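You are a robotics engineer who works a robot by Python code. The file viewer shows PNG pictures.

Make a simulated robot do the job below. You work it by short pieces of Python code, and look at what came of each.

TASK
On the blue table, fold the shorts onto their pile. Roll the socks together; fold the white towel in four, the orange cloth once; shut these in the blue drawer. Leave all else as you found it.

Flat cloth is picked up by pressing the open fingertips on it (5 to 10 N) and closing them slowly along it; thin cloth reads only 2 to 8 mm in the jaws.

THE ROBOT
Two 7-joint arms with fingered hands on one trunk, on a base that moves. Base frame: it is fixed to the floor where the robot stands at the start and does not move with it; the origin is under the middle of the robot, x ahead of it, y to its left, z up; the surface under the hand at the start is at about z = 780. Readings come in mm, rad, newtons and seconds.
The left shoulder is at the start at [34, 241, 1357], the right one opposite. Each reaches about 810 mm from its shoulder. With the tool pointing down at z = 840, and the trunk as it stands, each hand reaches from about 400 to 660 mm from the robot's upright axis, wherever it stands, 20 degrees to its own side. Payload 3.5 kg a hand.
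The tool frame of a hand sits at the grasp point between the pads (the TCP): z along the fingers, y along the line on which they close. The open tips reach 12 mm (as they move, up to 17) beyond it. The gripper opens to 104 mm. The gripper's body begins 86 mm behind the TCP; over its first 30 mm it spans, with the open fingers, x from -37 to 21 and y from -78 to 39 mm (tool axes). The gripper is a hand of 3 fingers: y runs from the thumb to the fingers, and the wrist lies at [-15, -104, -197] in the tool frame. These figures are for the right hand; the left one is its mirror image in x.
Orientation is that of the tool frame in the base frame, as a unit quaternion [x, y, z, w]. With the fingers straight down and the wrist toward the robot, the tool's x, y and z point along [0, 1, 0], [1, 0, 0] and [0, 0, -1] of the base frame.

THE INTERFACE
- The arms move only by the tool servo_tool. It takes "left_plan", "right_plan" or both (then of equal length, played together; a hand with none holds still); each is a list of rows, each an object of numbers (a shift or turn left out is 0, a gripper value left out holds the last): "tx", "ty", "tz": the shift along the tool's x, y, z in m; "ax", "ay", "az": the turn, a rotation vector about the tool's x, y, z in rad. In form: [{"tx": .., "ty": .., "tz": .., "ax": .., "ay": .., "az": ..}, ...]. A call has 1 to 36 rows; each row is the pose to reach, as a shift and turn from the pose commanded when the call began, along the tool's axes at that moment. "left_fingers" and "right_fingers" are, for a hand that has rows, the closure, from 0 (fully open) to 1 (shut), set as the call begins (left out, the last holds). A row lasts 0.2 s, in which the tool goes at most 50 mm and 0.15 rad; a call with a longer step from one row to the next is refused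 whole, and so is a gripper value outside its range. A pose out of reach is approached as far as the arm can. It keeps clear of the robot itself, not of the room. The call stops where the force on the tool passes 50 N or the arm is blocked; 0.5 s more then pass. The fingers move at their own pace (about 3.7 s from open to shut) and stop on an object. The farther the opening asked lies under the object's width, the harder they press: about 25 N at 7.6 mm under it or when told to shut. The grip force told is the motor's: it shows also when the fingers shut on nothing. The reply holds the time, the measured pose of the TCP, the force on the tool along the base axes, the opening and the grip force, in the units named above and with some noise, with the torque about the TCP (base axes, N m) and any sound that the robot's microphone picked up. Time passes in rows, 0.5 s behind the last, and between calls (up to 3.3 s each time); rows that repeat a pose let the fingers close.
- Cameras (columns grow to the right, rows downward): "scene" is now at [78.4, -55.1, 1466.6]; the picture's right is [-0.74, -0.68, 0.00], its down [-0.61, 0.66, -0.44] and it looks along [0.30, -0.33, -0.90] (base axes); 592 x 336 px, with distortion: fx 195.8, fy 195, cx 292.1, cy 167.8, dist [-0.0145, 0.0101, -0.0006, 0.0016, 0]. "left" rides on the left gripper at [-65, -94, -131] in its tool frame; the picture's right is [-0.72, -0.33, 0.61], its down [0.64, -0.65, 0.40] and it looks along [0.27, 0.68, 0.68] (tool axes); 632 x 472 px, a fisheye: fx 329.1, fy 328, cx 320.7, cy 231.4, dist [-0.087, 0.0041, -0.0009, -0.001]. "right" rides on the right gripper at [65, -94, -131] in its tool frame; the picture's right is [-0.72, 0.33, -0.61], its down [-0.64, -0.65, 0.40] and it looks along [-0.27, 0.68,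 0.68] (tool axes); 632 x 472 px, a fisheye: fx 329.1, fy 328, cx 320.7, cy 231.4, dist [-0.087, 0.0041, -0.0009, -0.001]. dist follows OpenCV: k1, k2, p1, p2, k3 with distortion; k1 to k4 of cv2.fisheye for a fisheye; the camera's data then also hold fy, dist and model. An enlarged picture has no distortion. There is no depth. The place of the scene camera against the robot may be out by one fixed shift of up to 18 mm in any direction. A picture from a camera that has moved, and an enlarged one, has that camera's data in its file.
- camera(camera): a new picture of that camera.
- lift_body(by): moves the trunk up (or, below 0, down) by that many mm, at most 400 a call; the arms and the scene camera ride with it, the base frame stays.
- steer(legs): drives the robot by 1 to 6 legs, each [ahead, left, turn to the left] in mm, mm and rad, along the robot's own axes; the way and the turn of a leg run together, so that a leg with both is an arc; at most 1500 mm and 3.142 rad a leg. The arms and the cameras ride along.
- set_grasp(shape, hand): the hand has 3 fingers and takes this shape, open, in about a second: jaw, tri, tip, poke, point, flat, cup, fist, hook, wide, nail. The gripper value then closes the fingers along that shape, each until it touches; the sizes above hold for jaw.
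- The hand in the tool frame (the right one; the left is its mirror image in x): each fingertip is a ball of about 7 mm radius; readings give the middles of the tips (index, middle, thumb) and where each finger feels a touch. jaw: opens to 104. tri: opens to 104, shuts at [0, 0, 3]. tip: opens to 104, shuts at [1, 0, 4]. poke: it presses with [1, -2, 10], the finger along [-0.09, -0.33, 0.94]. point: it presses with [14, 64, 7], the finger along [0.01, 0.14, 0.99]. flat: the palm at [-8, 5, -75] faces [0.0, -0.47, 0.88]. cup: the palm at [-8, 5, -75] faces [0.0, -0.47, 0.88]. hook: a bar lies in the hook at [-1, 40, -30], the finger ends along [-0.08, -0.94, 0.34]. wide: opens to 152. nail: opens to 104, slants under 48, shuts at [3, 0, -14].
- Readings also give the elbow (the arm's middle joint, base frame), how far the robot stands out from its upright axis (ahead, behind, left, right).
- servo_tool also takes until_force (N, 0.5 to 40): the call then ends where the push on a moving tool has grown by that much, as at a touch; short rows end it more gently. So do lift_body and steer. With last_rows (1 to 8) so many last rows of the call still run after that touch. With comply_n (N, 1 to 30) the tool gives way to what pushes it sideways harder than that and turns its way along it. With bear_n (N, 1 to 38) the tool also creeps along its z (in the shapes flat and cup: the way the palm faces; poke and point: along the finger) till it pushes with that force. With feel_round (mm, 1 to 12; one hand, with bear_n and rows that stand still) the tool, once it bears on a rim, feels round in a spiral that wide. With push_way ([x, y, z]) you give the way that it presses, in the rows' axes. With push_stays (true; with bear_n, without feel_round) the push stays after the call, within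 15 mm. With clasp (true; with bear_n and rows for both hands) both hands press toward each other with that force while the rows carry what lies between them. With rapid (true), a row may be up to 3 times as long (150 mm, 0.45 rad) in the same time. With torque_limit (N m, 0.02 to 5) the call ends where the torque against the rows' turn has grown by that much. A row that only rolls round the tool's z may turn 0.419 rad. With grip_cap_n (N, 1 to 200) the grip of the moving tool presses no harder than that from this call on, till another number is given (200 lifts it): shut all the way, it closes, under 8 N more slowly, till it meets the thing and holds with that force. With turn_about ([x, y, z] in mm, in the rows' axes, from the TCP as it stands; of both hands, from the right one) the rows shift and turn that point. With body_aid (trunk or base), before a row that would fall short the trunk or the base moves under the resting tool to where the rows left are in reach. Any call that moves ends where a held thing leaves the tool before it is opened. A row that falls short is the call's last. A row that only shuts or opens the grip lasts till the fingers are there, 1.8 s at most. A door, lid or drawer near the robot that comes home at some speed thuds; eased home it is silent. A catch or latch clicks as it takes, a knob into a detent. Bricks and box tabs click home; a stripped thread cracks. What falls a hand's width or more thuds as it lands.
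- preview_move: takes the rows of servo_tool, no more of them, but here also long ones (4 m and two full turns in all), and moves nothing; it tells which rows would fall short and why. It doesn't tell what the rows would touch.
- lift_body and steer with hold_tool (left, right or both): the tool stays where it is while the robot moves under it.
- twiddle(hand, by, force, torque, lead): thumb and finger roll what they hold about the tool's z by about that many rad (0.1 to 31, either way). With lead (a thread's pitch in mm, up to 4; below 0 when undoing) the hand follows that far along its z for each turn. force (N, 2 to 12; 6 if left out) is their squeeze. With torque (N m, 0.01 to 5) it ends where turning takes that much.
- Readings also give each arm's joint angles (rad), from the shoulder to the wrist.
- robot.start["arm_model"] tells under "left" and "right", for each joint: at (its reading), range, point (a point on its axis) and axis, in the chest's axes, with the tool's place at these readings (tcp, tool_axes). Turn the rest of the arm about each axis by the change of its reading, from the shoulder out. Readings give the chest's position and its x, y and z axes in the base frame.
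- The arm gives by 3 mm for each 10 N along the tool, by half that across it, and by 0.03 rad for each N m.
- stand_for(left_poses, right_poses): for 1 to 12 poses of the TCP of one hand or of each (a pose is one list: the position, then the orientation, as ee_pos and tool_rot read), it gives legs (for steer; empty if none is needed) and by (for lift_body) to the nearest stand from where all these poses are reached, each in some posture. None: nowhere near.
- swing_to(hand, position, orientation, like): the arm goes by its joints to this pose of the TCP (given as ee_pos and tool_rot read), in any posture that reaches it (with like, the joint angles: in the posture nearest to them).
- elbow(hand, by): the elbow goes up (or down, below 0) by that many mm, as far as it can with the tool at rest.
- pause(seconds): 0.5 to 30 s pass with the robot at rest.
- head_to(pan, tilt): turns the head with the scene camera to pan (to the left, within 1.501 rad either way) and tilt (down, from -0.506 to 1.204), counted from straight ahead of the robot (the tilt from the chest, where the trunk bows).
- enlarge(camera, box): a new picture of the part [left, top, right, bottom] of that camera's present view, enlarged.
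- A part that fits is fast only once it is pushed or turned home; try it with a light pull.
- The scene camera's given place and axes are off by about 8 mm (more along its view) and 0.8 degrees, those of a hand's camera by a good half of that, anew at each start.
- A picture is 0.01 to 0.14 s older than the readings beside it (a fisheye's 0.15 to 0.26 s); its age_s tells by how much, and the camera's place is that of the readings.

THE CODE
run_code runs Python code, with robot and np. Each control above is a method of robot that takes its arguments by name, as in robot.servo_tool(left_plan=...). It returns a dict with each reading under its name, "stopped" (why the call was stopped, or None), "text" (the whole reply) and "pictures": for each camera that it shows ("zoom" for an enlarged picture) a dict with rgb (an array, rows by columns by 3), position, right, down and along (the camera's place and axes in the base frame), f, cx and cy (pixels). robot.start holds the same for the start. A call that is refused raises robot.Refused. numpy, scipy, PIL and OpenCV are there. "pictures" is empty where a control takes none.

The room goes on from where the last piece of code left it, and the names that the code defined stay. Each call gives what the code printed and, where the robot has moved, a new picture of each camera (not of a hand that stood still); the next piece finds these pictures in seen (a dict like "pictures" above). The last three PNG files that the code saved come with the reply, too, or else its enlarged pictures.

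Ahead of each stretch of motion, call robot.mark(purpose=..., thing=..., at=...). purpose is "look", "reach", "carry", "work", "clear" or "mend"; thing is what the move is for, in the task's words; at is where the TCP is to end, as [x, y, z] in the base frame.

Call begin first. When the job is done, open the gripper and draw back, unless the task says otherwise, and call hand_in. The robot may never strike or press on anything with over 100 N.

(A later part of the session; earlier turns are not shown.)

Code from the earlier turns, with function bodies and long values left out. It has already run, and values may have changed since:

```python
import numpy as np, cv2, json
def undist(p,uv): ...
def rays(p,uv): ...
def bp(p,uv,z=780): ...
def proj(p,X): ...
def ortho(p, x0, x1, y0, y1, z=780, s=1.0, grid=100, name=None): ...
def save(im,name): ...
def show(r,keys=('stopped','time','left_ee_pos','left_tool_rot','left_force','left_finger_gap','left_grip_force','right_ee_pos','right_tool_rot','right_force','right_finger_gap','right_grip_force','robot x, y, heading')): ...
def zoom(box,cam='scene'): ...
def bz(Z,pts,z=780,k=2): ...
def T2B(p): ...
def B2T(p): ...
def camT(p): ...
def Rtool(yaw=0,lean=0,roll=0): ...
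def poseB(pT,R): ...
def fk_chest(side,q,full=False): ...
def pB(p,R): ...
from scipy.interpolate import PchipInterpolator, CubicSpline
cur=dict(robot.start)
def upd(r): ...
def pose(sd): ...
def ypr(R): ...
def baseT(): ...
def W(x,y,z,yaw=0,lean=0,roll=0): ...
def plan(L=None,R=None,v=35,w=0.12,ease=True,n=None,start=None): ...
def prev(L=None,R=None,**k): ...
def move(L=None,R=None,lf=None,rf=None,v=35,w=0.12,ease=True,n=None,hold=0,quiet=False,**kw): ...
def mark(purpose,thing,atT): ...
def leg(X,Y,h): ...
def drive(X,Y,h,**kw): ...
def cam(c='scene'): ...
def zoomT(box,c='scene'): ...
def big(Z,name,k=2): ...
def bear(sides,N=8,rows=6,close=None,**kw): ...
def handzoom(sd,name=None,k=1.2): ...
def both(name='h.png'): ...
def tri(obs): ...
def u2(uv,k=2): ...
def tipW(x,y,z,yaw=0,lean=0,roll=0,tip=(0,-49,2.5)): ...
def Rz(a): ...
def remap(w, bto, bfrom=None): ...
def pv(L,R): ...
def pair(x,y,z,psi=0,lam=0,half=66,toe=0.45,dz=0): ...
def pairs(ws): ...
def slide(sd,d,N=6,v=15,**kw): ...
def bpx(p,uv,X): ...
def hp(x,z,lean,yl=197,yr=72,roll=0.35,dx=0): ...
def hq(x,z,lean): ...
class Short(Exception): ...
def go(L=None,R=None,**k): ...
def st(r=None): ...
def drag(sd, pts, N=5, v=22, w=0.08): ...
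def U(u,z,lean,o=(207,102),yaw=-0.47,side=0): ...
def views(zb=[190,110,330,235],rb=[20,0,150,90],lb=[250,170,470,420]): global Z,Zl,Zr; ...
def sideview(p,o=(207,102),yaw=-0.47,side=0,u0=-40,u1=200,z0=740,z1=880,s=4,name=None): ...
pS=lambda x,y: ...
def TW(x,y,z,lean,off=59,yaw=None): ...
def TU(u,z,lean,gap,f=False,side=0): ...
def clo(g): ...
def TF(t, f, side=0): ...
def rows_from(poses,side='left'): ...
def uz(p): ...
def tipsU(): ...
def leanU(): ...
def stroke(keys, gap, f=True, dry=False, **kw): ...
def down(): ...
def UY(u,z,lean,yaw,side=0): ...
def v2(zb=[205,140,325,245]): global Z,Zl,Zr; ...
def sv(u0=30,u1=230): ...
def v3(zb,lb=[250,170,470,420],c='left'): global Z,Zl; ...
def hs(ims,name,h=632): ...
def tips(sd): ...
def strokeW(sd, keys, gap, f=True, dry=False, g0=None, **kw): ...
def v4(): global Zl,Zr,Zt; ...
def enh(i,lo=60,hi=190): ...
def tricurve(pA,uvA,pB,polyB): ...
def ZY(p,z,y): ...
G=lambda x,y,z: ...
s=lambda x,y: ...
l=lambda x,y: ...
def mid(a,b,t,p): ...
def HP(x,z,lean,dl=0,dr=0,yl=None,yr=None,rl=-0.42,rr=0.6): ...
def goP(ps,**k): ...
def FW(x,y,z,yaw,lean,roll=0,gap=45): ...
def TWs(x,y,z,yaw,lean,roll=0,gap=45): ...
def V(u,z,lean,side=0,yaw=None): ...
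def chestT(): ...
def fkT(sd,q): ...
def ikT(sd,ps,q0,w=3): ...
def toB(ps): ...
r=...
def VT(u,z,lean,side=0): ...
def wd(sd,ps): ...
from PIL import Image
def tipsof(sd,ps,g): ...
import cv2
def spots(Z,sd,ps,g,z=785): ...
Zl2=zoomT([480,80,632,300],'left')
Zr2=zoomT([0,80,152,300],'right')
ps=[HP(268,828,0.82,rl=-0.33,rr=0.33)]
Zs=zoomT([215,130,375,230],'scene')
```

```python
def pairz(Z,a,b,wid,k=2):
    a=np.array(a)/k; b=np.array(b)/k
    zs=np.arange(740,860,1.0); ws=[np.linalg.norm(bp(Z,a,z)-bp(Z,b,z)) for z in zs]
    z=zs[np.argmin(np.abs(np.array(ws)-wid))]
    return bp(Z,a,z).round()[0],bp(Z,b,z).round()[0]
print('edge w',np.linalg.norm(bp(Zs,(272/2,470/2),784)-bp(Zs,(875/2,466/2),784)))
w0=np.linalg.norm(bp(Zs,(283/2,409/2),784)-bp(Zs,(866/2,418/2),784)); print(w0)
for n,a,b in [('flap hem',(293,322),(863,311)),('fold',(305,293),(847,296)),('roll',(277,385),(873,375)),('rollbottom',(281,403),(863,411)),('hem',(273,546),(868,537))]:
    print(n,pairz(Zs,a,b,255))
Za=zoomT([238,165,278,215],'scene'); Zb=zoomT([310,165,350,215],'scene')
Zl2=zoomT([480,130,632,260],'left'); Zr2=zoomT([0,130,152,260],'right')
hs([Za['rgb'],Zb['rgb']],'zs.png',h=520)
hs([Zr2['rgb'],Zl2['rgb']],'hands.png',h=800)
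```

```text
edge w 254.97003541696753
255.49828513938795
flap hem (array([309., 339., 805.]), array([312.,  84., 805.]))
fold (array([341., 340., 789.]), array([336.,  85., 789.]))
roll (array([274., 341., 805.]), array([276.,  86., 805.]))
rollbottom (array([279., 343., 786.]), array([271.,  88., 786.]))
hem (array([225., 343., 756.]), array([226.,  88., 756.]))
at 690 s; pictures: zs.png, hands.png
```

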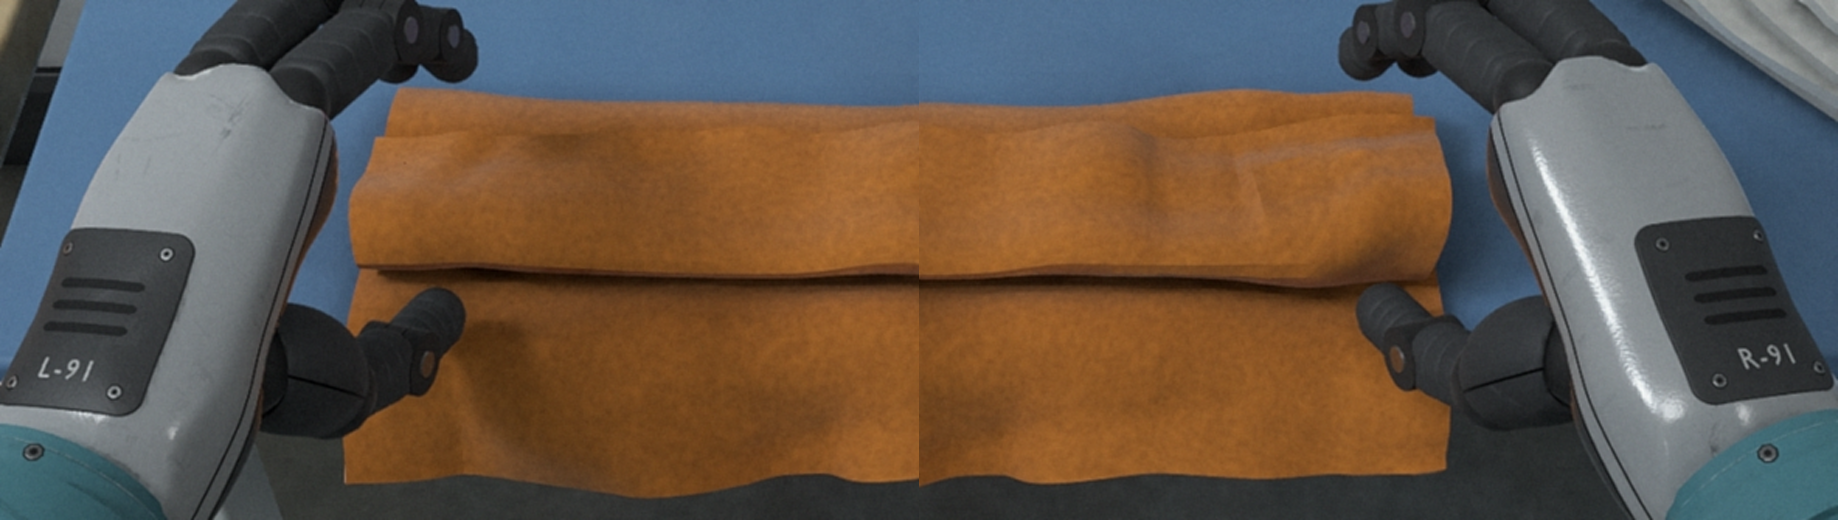

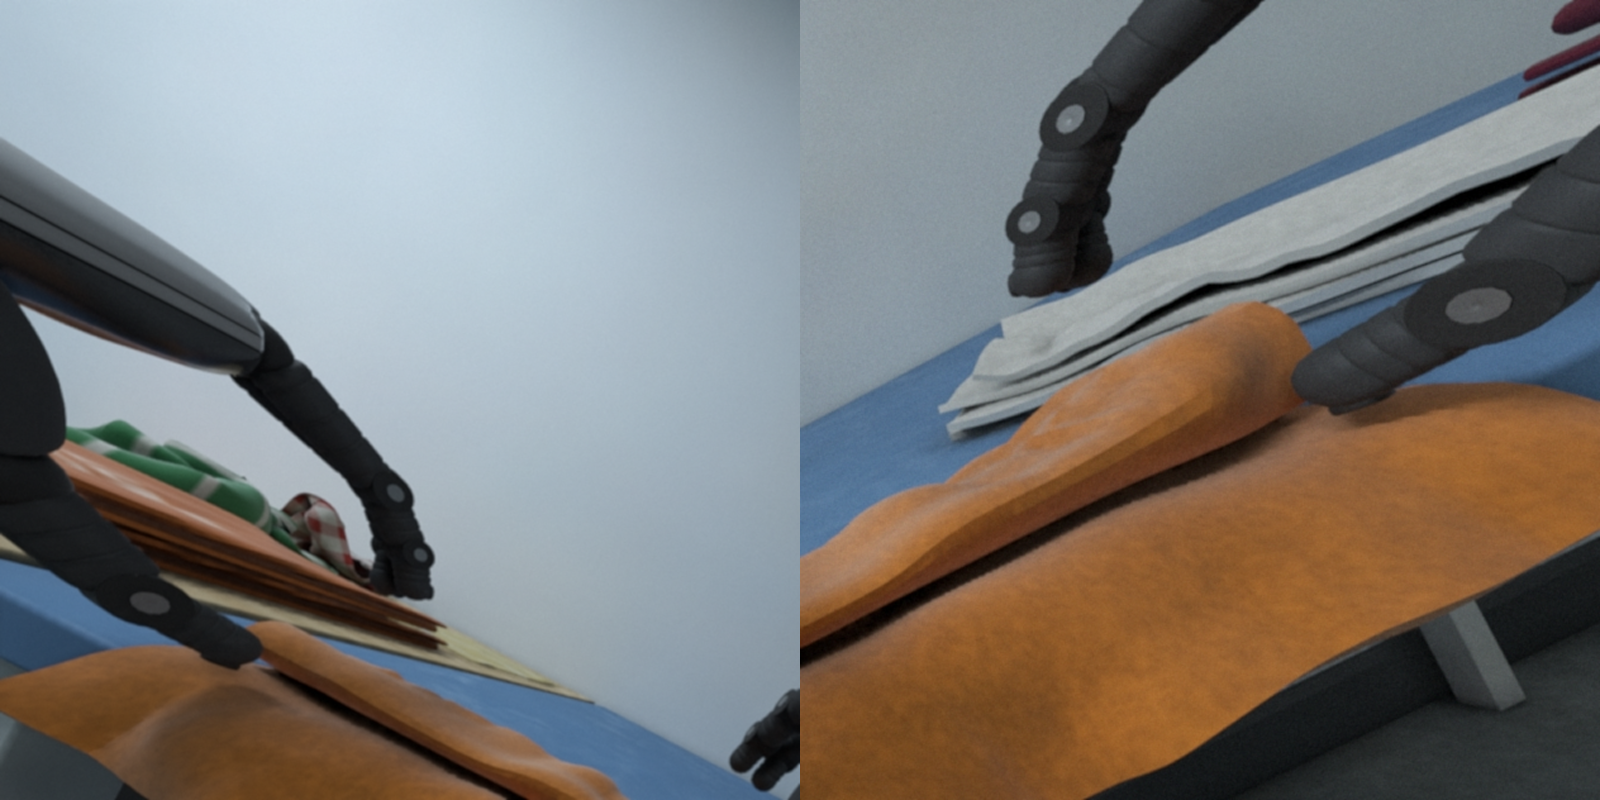

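```python
Zl=zoomT([300,290,420,390],'left'); Zr=zoomT([240,280,360,380],'right')
def ray(Z,Zsrc,uv,zs):
    im=np.ascontiguousarray(Z['rgb']).copy()
    for (u,c) in uv:
        for z in zs:
            P=bp(Zsrc,np.array(u)/2,z)[0]-np.array([7,-1,0])
            q=np.array(proj(Z,P)).ravel(); cv2.circle(im,(int(q[0]),int(q[1])),2,c,-1)
            if z%10==0: cv2.putText(im,str(z),(int(q[0])+3,int(q[1])),0,0.35,c,1)
    return im
zs=range(785,825,5)
hs([ray(Zl,Zs,[((293,322),(0,255,0)),((305,293),(0,255,255)),((281,403),(255,255,255))],zs),ray(Zr,Zs,[((863,311),(0,255,0)),((847,296),(0,255,255)),((863,411),(255,255,255))],zs)],'hands.png',h=900)
for sd in ('left','right'):
    print(sd,[x.round() for x in tips(sd)])
print(bp(Zs,(335/2,432/2),799),bp(Zs,(826/2,430/2),799))
```

```text
left [array([246., 322., 800.]), array([295., 322., 851.])]
right [array([247., 116., 800.]), array([294., 116., 850.])]
[[253.17582032 314.39150905 799.        ]] [[251.43746183 108.69570796 799.        ]]
at 690 s; pictures: hands.png
```

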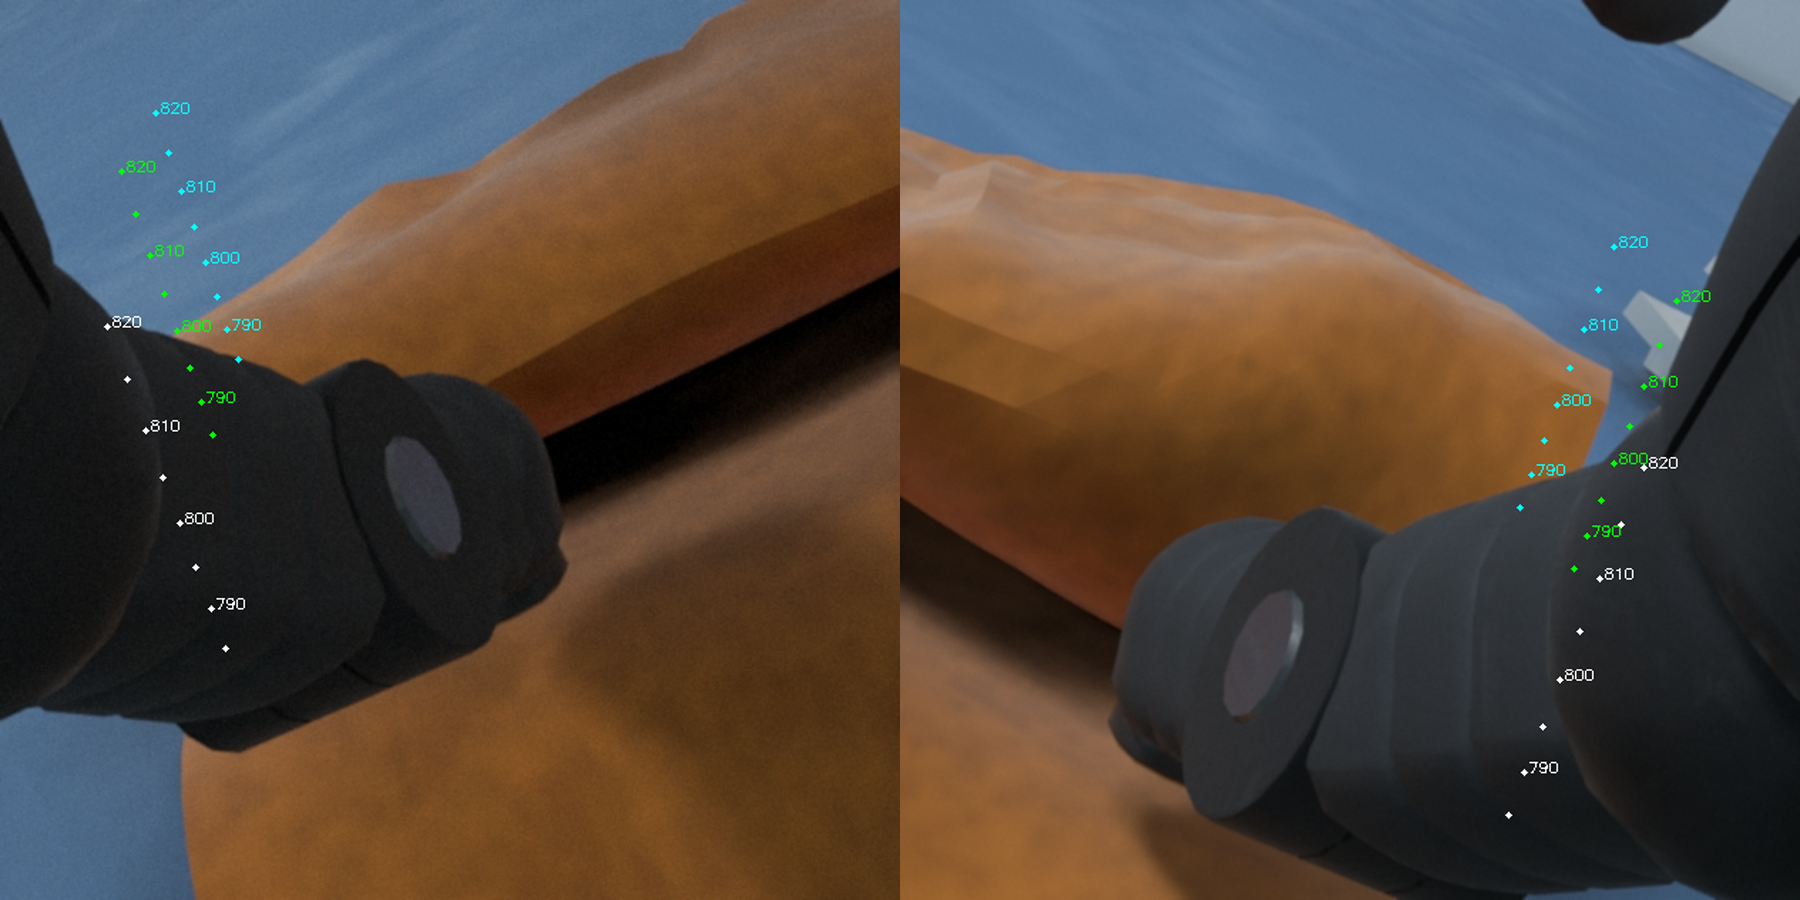

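```python
def FT(xf,y,zf,zt,gap,roll):
    # pose with finger tips at (xf,y,zf) and the thumb tip at height zt
    d=gap+14.7; le=np.arcsin(np.clip((zf-zt+1.1)/d,-1,1))
    return FW(xf,y,zf,0,le,roll,gap)
mark('mend','orange cloth',(309,312,822))
YA,YB=313,118
L=[W(262,321,846,0,0.68,-0.28),W(285,317,850,0,0.25,-0.17),FT(325,YA,820,827,18,-0.08)]
R=[W(262,116,846,0,0.68,0.28),W(285,117,850,0,0.25,0.17),FT(324,YB,820,827,18,0.08)]
print(tipsof('left',L[-1],18))
go(L,R,v=18,w=0.12,lf=clo(18),rf=clo(18))
S=cam('scene'); Ll=cam('left'); Rr=cam('right')
Zs=zoomT([215,130,375,230],'scene'); big(Zs,'zs.png',2)
Zl=zoomT([260,220,440,400],'left'); Zr=zoomT([190,220,370,400],'right')
hs([Zl['rgb'],Zr['rgb']],'hands.png',h=900)
for sd in ('left','right'):
    print(sd,[x.round(1) for x in tips(sd)])
```

```text
[array([325.1, 307. , 820.7]), array([324.8, 323.9, 818.8]), array([293. , 313.1, 827. ]), array([242., 259., 977.])]
l [309.9 313.2 826.9] ypr [ 0.   -0.18 -0.08] F [-0.6 -0.7  0.2] gap 19.0 grip 0.0 elb [  80.  571. 1007.] | r [308.9 117.8 827.2] ypr [-0.   -0.18  0.08] F [0.9 0.4 0.3] gap 17.5 grip 0.1 elb [  60. -111.  960.]
   base [-283.81  222.97   -0.01] chest z 1110.1 t 692.7
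left [array([292.7, 313. , 826.8]), array([324.5, 312.9, 819.9])]
right [array([292.1, 118.9, 826.3]), array([324.5, 118. , 820.5])]
at 693 s; pictures: scene, right, left, zs.png, hands.png
```

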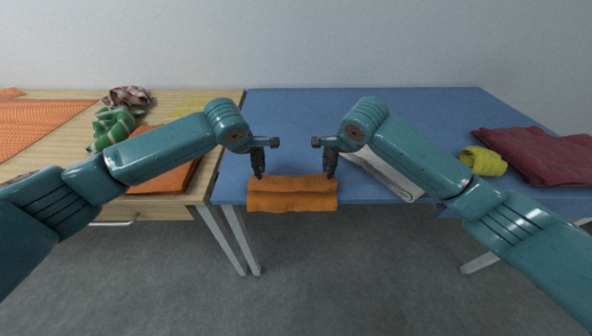

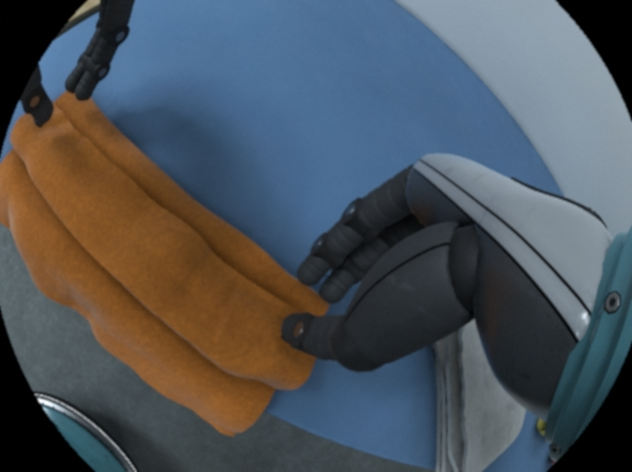

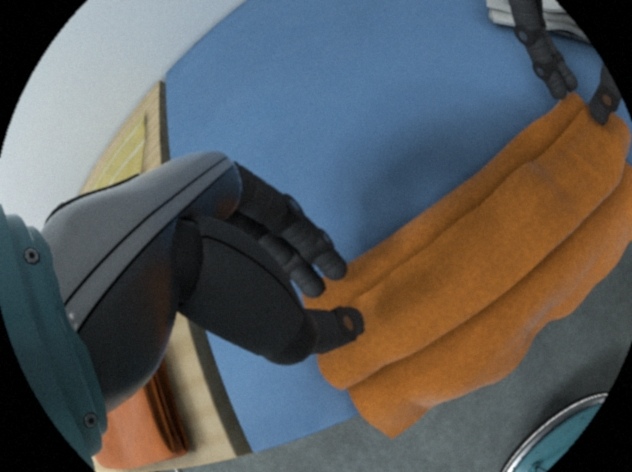

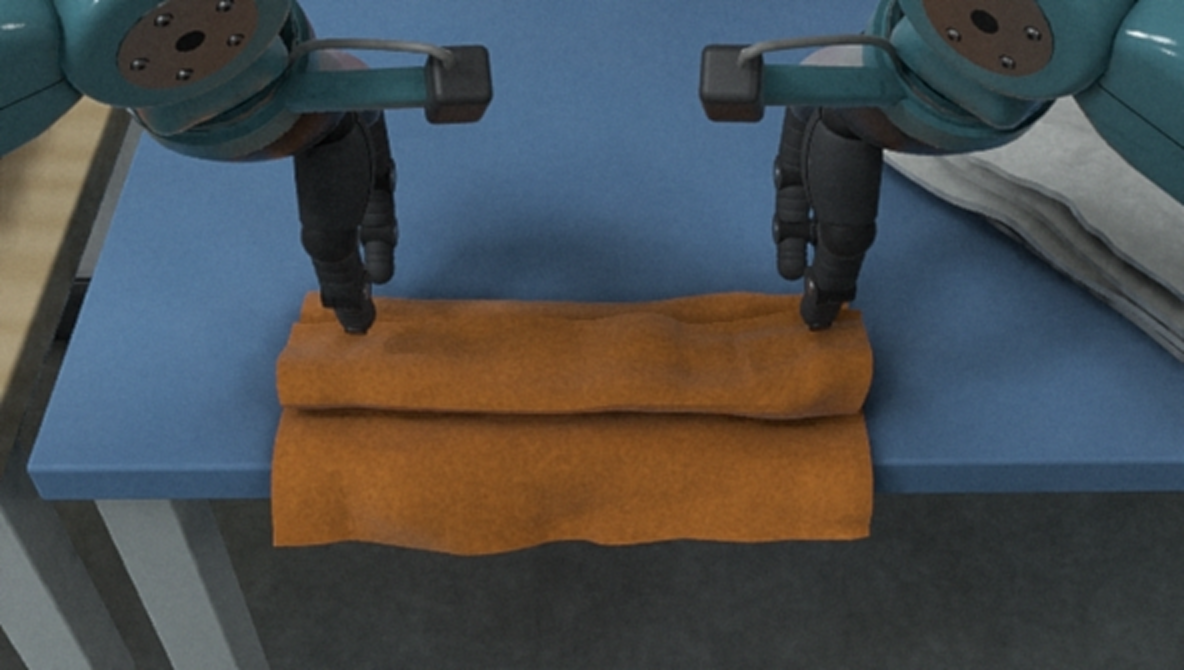

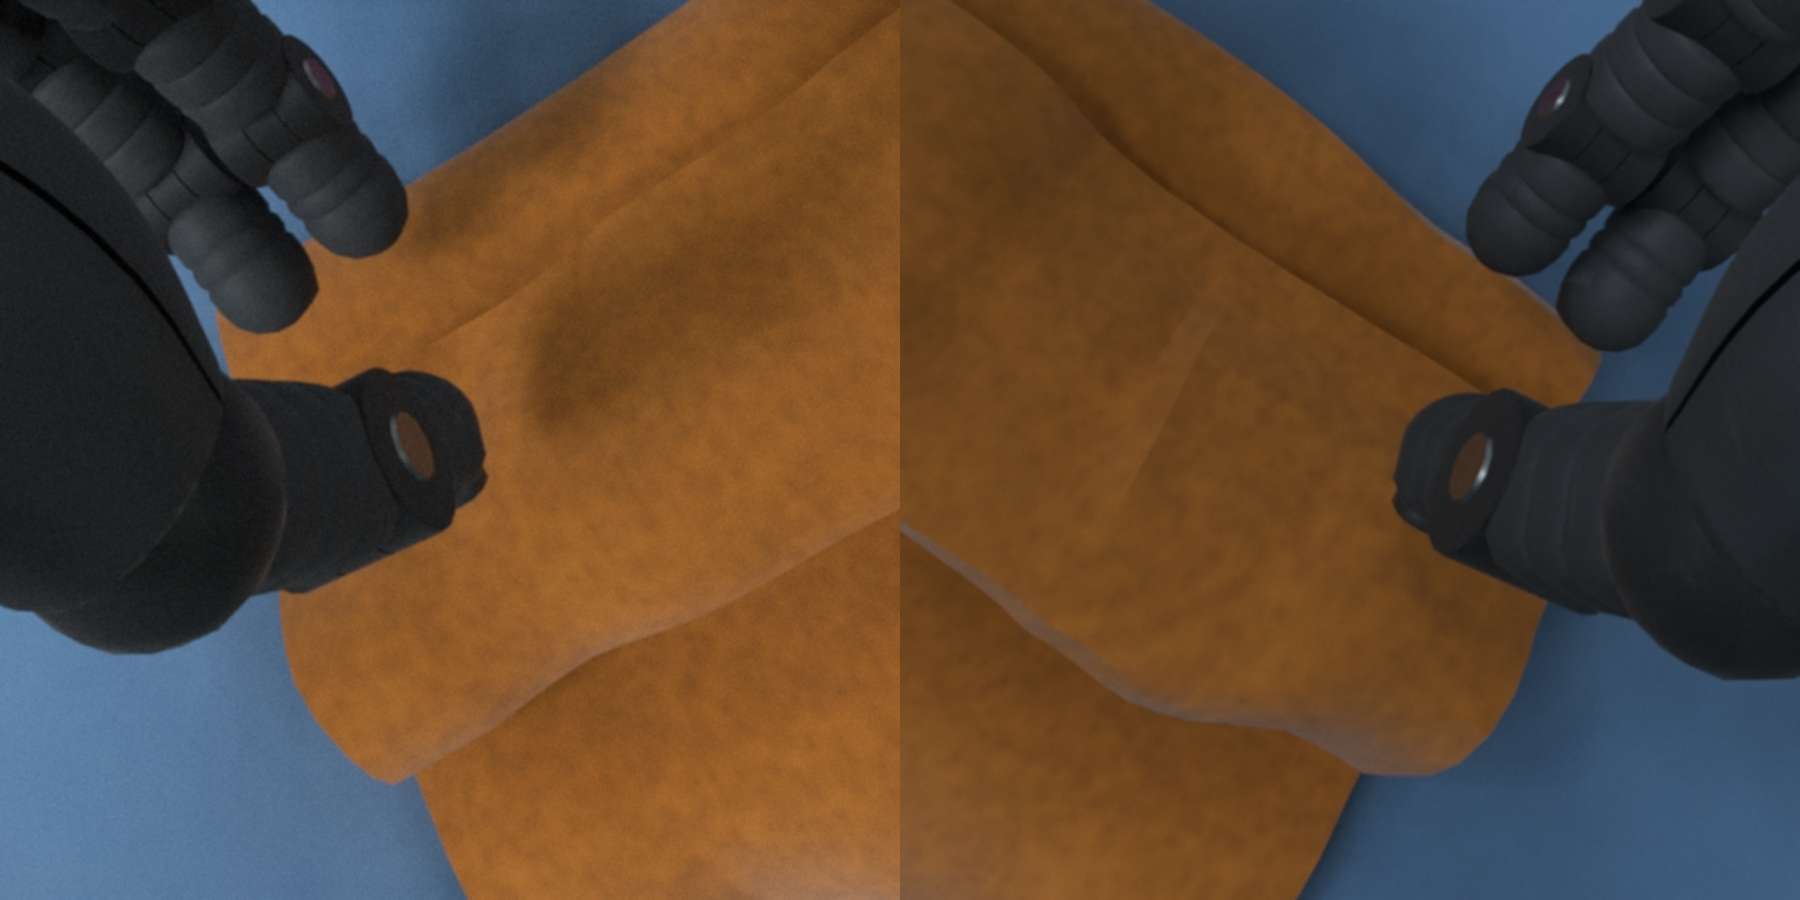

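```python
a=ortho(Ll,230,360,250,360,z=797,s=4,grid=10,name='ol.png')
b=ortho(Rr,230,360,70,180,z=797,s=4,grid=10,name='or.png')
A=np.array(Image.open('ol.png')); B=np.array(Image.open('or.png'))
a=ortho(Rr,230,360,250,360,z=797,s=4,grid=10,name='ol.png')
b=ortho(Ll,230,360,70,180,z=797,s=4,grid=10,name='or.png')
C=np.array(Image.open('ol.png')); D=np.array(Image.open('or.png'))
import os; os.remove('ol.png'); os.remove('or.png')
Image.fromarray(np.hstack([A,C,D,B])).save('hands.png')
```

```text
at 693 s; pictures: hands.png
```

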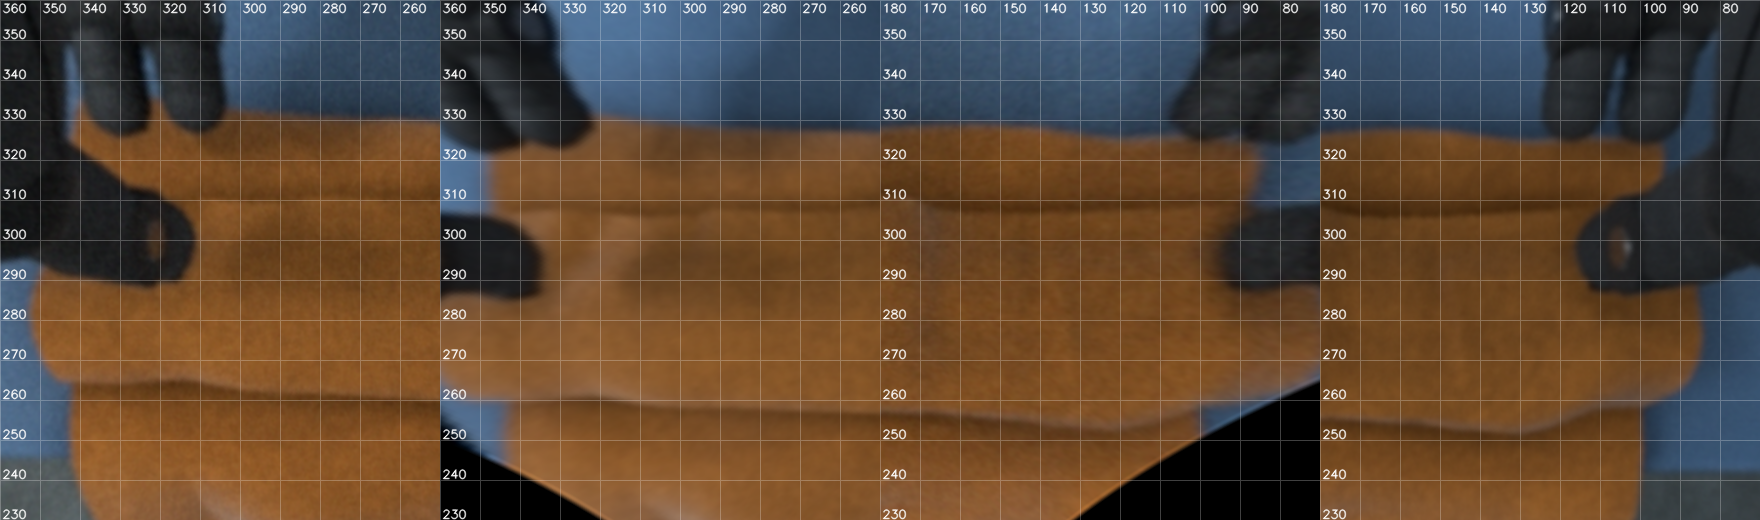

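```python
def stroke2(keysL,keysR,gap,g0=None,dry=False,**kw):
    # keys: (t,xf,y,zf,zt,roll); gap goes at 28 mm/s
    pl={}
    for sd,keys in (('left',keysL),('right',keysR)):
        th,fi=tips(sd); g=cur[sd+'_finger_gap']
        K=np.array([[0,*fi,th[2],keys[0][-1]]]+[list(k) for k in keys],float)
        tt=np.arange(1,int(round(K[-1,0]/0.2))+1)*0.2; tt[-1]=K[-1,0]
        Q=PchipInterpolator(K[:,0],K[:,1:])(tt); G=g+np.sign(gap-g)*np.minimum(28*tt,abs(gap-g))
        ps=[FT(q[0],q[1],q[2],q[3],gg,q[4]) for q,gg in zip(Q,G)]
        pl[sd+'_plan']=rows_from(ps,sd)
    t=robot.preview_move(**pl)['text']
    if 'every row' not in t: raise Short(t)
    if dry: return
    r=upd(robot.servo_tool(**pl,left_fingers=clo(gap),right_fingers=clo(gap),**kw)); st(r)
    for sd in ('left','right'): print(sd,[x.round(1) for x in tips(sd)])
mark('mend','orange cloth',(275,313,803))
go([FT(323,YA,806,813,18,-0.06),FT(320,YA,795.3,803,18,-0.05)],[FT(318,YB,806,813,18,0.06),FT(315,YB,795.3,803,18,0.05)],v=9,w=0.1)
for sd in ('left','right'): print(sd,[x.round(1) for x in tips(sd)])
Zl=zoomT([260,220,440,400],'left'); Zr=zoomT([190,220,370,400],'right')
hs([Zl['rgb'],Zr['rgb']],'hands.png',h=700)
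```

```text
l [305.2 313.5 802.2] ypr [ 0.   -0.21 -0.05] F [0.  0.4 1.9] gap 19.0 grip 0.1 elb [ 79. 564. 998.] | r [300.  118.  802.4] ypr [ 0.   -0.2   0.05] F [ 1.  -0.5  2. ] gap 18.2 grip 0.2 elb [  55. -109.  951.]
   base [-283.81  222.97   -0.01] chest z 1110.2 t 694.2
left [array([288. , 313.4, 802.5]), array([319.7, 313.4, 794.8])]
right [array([283.1, 119. , 801.9]), array([315.3, 118.3, 795.3])]
at 694 s; pictures: scene, right, left, hands.png
```

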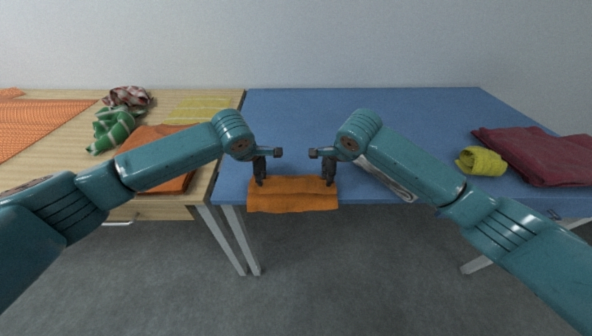

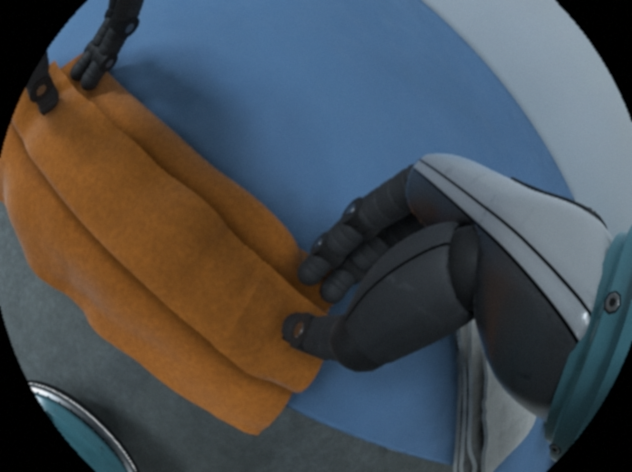

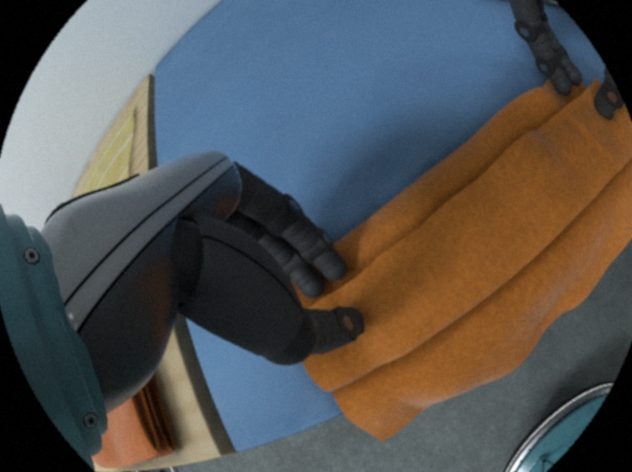

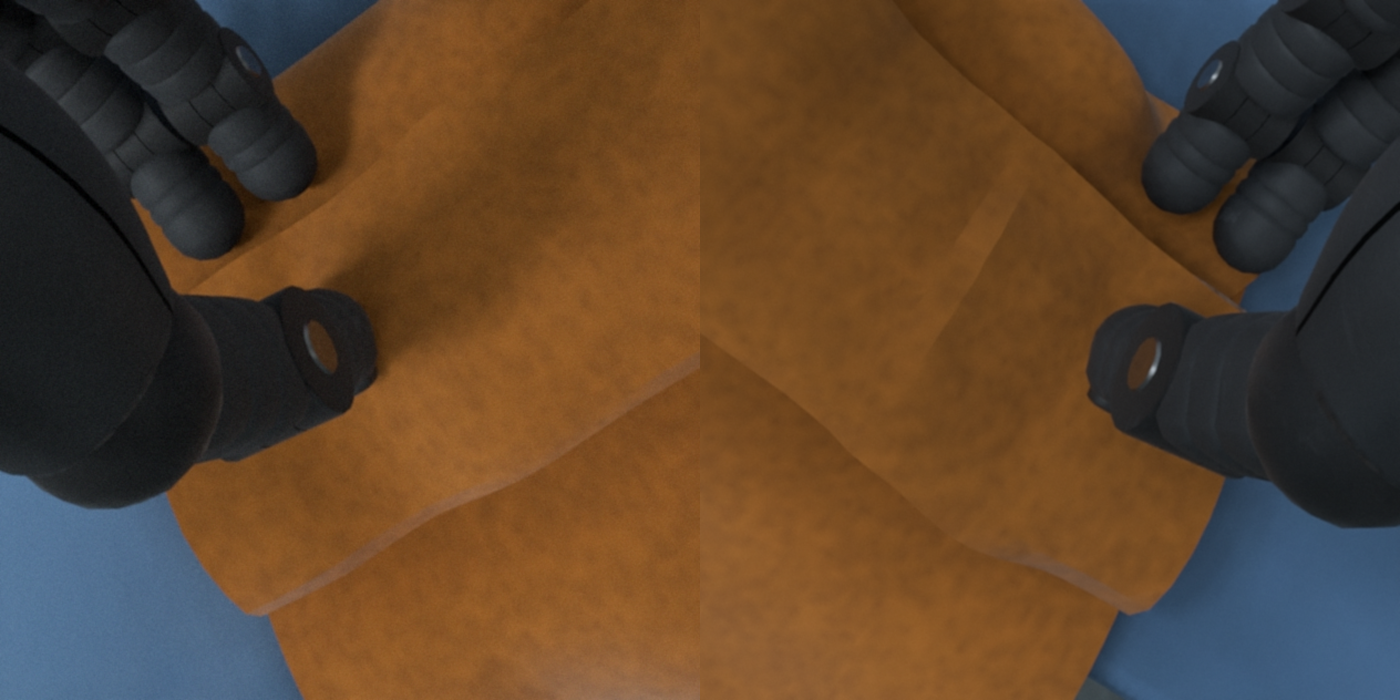

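```python
kL=[(0.6,320,313,795,801,-0.05),(1.9,320,313,795,800,-0.05),(2.6,320,313,795,826,-0.05)]
kR=[(0.6,315,118,795,801,0.05),(1.9,315,118,795,800,0.05),(2.6,315,118,795,826,0.05)]
stroke2(kL,kR,74)
Zs=zoomT([215,130,375,230],'scene'); big(Zs,'zs.png',2)
```

```text
l [279.2 313.9 812.9] ypr [-0.   -0.35 -0.05] F [-0.  -0.4  0.4] gap 47.5 grip 0.3 elb [  84.  564. 1005.] | r [274.7 117.5 813. ] ypr [ 0.   -0.34  0.05] F [ 1.5  0.  -0.7] gap 31.9 grip 0.7 elb [  61. -107.  958.]
   base [-283.9   222.93   -0.01] chest z 1109.3 t 697.6
left [array([250.6, 313.1, 820.4]), array([308.2, 313.6, 797.4])]
right [array([252.5, 117.6, 817.3]), array([295.8, 117.7, 801.3])]
at 698 s; pictures: scene, right, left, zs.png
```

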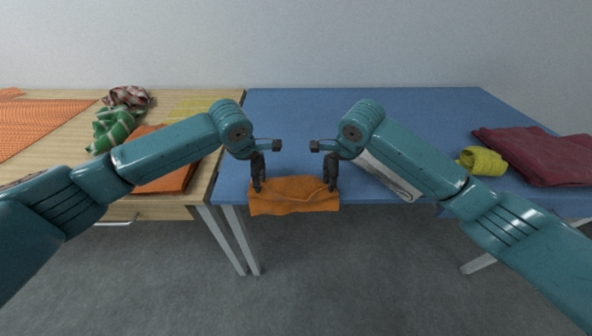

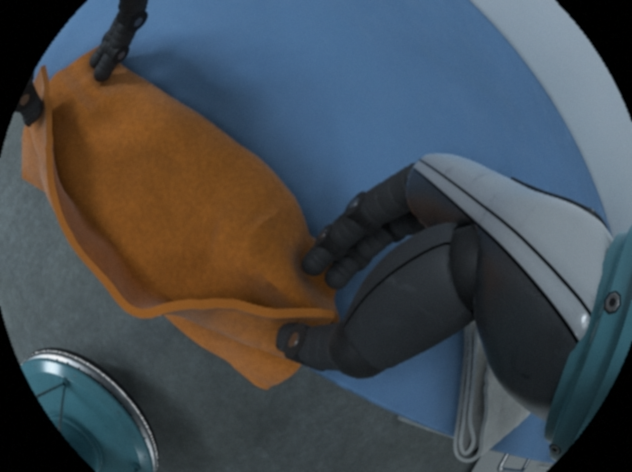

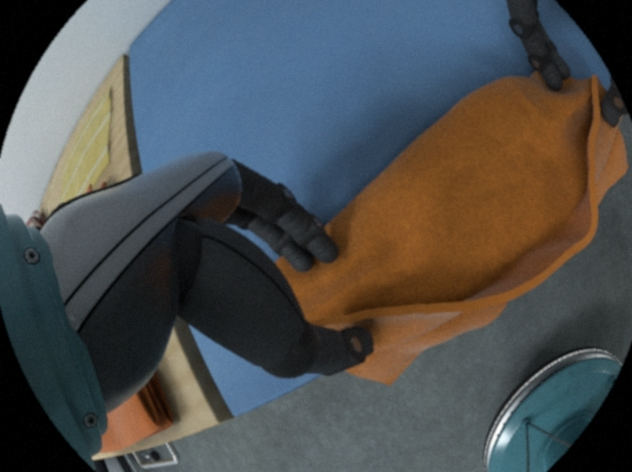

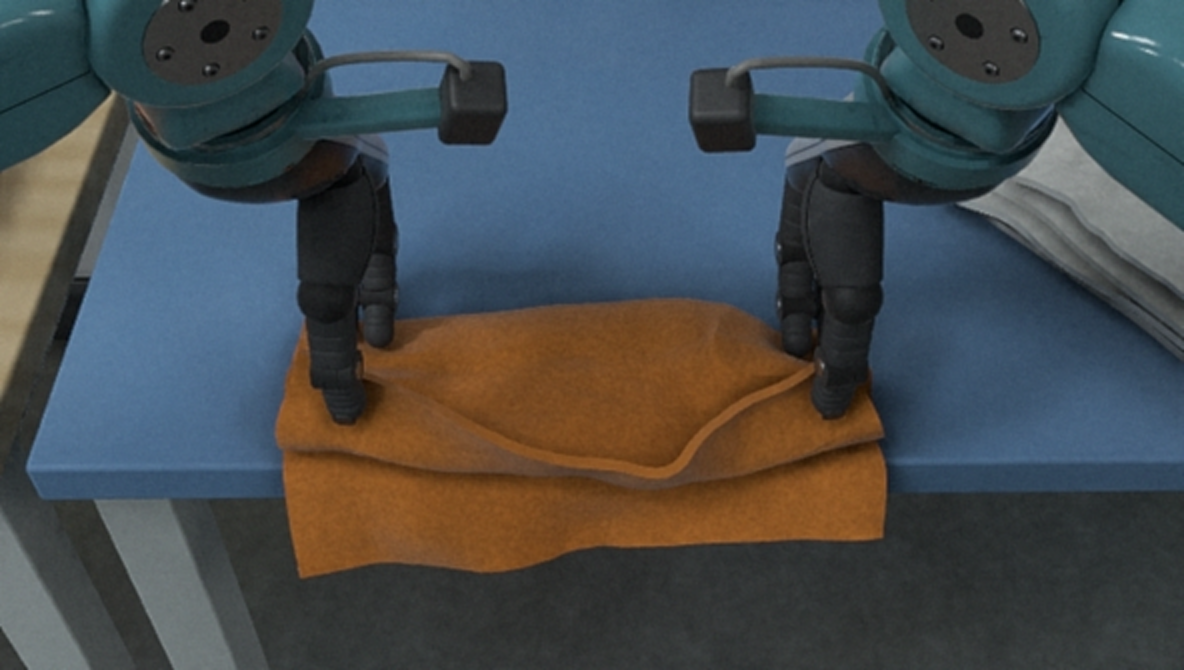

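```python
print(cur['text'][:900])
S=cam('scene'); Ll=cam('left'); Rr=cam('right'); st()
Zs=zoomT([215,130,375,230],'scene')
a=ortho(Zs,180,360,60,370,z=790,s=3,grid=20,name='ortho.png')
Zl2=zoomT([550,30,632,180],'left'); Zr2=zoomT([0,30,82,180],'right')
Zl=zoomT([240,220,420,400],'left'); Zr=zoomT([210,220,390,400],'right')
hs([Zl['rgb'],Zr2['rgb'],Zl2['rgb'],Zr['rgb']],'hands.png',h=470)
for sd in ('left','right'): print(sd,[x.round(1) for x in tips(sd)])
```

```text
time: 697.6
left_ee_pos: [371.1, 196.9, 812.9]
left_tool_rot: [0.806, 0.565, -0.119, -0.129]
left_force: [-0.2, -0.4, 0.4]
left_ft_torque: [0.05, -0.04, -0.01]
left_finger_gap: 47.5
left_grip_force: 0.3
left_shape: jaw
left_fingertips: [[-6.5, 29.2, 4.4], [10.9, 35.9, 4.9], [-0.7, -29.4, 2.8]]
left_joint angles: [1.398, 0.445, -1.241, 1.55, 0.979, -1.52, 1.047]
left_elbow: [275.0, 499.0, 1005.0]
right_ee_pos: [298.4, 14.4, 813.0]
right_tool_rot: [0.811, 0.559, -0.077, -0.155]
right_force: [1.4, -0.5, -0.7]
right_ft_torque: [0.06, 0.18, 0.03]
right_finger_gap: 31.9
right_grip_force: 0.7
right_shape: jaw
right_fingertips: [[6.7, 22.8, 3.8], [-11.3, 24.9, 3.9], [0.0, -22.3, 3.4]]
right_joint angles: [1.203, 0.358, -0.949, 1.566, 0.773, -1.677, 0.897]
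right_elbow: [20.0, -122.0, 958.0]
left joints allow a turn about the tool's z of: [1.745, -1.571]
right joints allow a turn about the tool's 
l [279.2 313.9 812.9] ypr [-0.   -0.35 -0.05] F [-0.  -0.4  0.4] gap 47.5 grip 0.3 elb [  84.  564. 1005.] | r [274.7 117.5 813. ] ypr [ 0.   -0.34  0.05] F [ 1.5  0.  -0.7] gap 31.9 grip 0.7 elb [  61. -107.  958.]
   base [-283.9   222.93   -0.01] chest z 1109.3 t 697.6
left [array([250.6, 313.1, 820.4]), array([308.2, 313.6, 797.4])]
right [array([252.5, 117.6, 817.3]), array([295.8, 117.7, 801.3])]
at 698 s; pictures: ortho.png, hands.png
```

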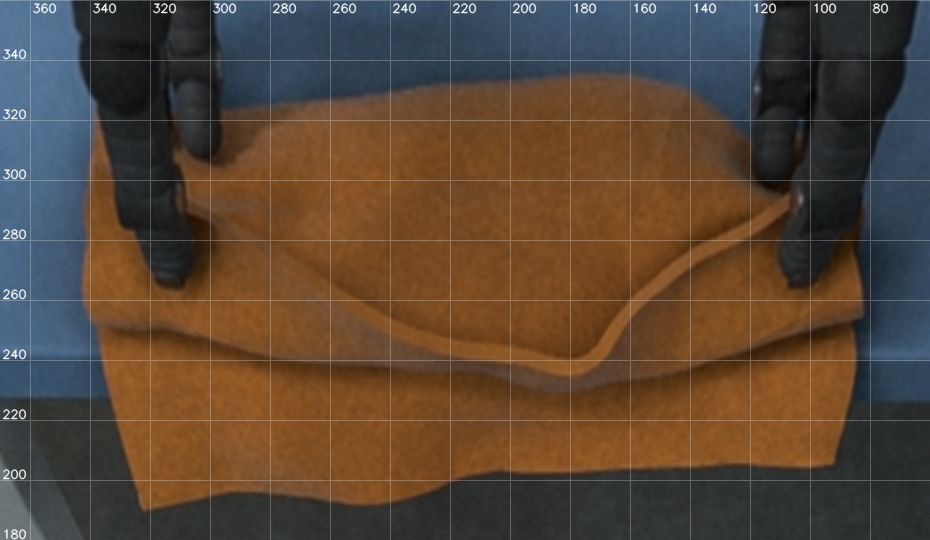

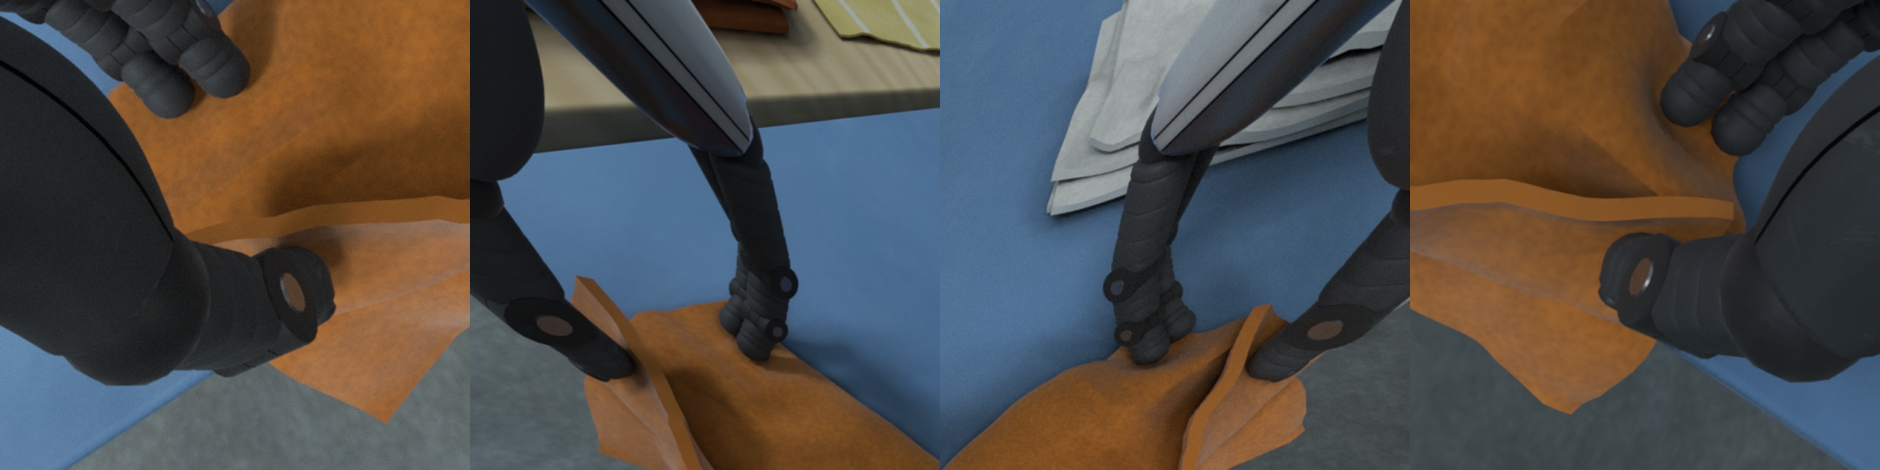

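```python
mark('mend','orange cloth',(260,317,822))
L=[W(274,315,820,0,-0.2,-0.06),W(261,317,823,0,-0.1,-0.08)]
R=[W(271,116,819,0,-0.2,0.06),W(262,113,821,0,-0.1,0.08)]
go(L,R,n=7,ease=False,hold=3,lf=1.0,rf=1.0)
S=cam('scene'); Ll=cam('left'); Rr=cam('right')
Zs=zoomT([215,130,375,230],'scene'); big(Zs,'zs.png',2)
Zl2=zoomT([550,30,632,180],'left'); Zr2=zoomT([0,30,82,180],'right')
Zl=zoomT([240,220,420,400],'left'); Zr=zoomT([210,220,390,400],'right')
hs([Zl['rgb'],Zr2['rgb'],Zl2['rgb'],Zr['rgb']],'hands.png',h=470)
```

```text
STOPPED: stopped in row 4 (left hand): the held thing left the tool; the commanded pose is now the measured one
  >> stopped in row 4 (left hand): the held thing left the tool; the commanded pose is now the measured one
l [276.1 313.5 818.5] ypr [-0.   -0.24 -0.06] F [-0.2 -0.5 -0.6] gap 23.6 grip 0.0 elb [  76.  578. 1002.] | r [272.5 117.1 817.8] ypr [ 0.   -0.23  0.06] F [ 1.5  0.1 -0.4] gap 16.3 grip 24.9 elb [  52. -119.  951.]
   base [-283.81  222.97   -0.01] chest z 1109.3 t 699.1
Traceback (most recent call last):
  File "code215", line 4, in <module>
    go(L,R,n=7,ease=False,hold=3,lf=1.0,rf=1.0)
    ~~^^^^^^^^^^^^^^^^^^^^^^^^^^^^^^^^^^^^^^^^^
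  File "code74", line 9, in go
    if r['stopped'] or 'out of reach' in r['text']: raise Short('stopped')
                                                    ^^^^^^^^^^^^^^^^^^^^^^
Short: stopped
at 699 s; pictures: scene, right, left
```

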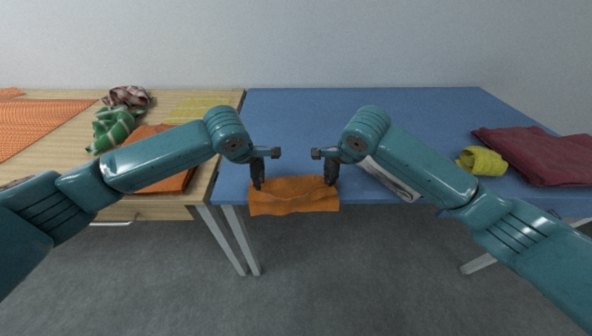

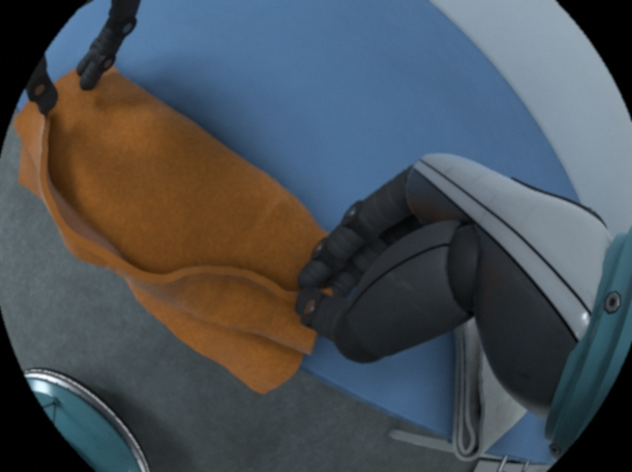

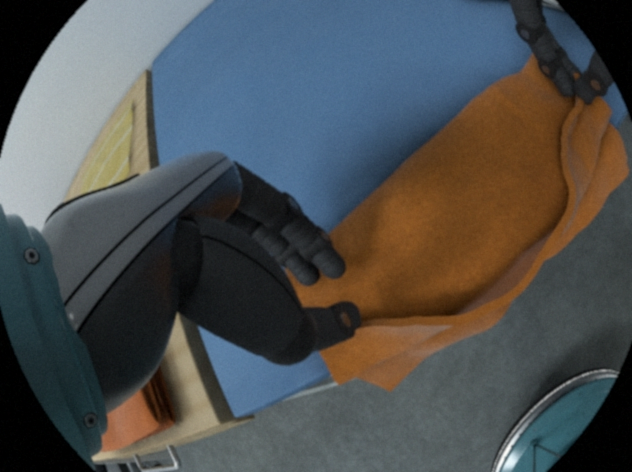

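```python
def look4():
    global S,Ll,Rr,Zs
    S=cam('scene'); Ll=cam('left'); Rr=cam('right')
    Zs=zoomT([215,130,375,230],'scene'); big(Zs,'zs.png',2)
    Zl2=zoomT([550,30,632,180],'left'); Zr2=zoomT([0,30,82,180],'right')
    Zl=zoomT([240,220,420,400],'left'); Zr=zoomT([210,220,390,400],'right')
    hs([Zl['rgb'],Zr2['rgb'],Zl2['rgb'],Zr['rgb']],'hands.png',h=470)
    for sd in ('left','right'): print(sd,[x.round(1) for x in tips(sd)],cur[sd+'_fingertips'])
look4()
r=robot.camera('right'); print(r['text'][:1200])
```

```text
left [array([260.9, 312.8, 820.2]), array([295.2, 313.2, 809.3])] [[-6.2, 17.8, 4.3], [10.5, 23.7, 4.5], [-0.6, -15.1, 1.9]]
right [array([269.3, 118.6, 819.4]), array([283.6, 117.2, 814. ])] [[4.8, 11.3, 1.6], [-11.1, 12.1, 0.7], [1.5, -3.4, -0.7]]
Traceback (most recent call last):
  File "code216", line 10, in <module>
    r=robot.camera('right'); print(r['text'][:1200])
TypeError: Robot.__getattr__.<locals>.call() takes 0 positional arguments but 1 was given
at 704 s; pictures: zs.png, hands.png
```

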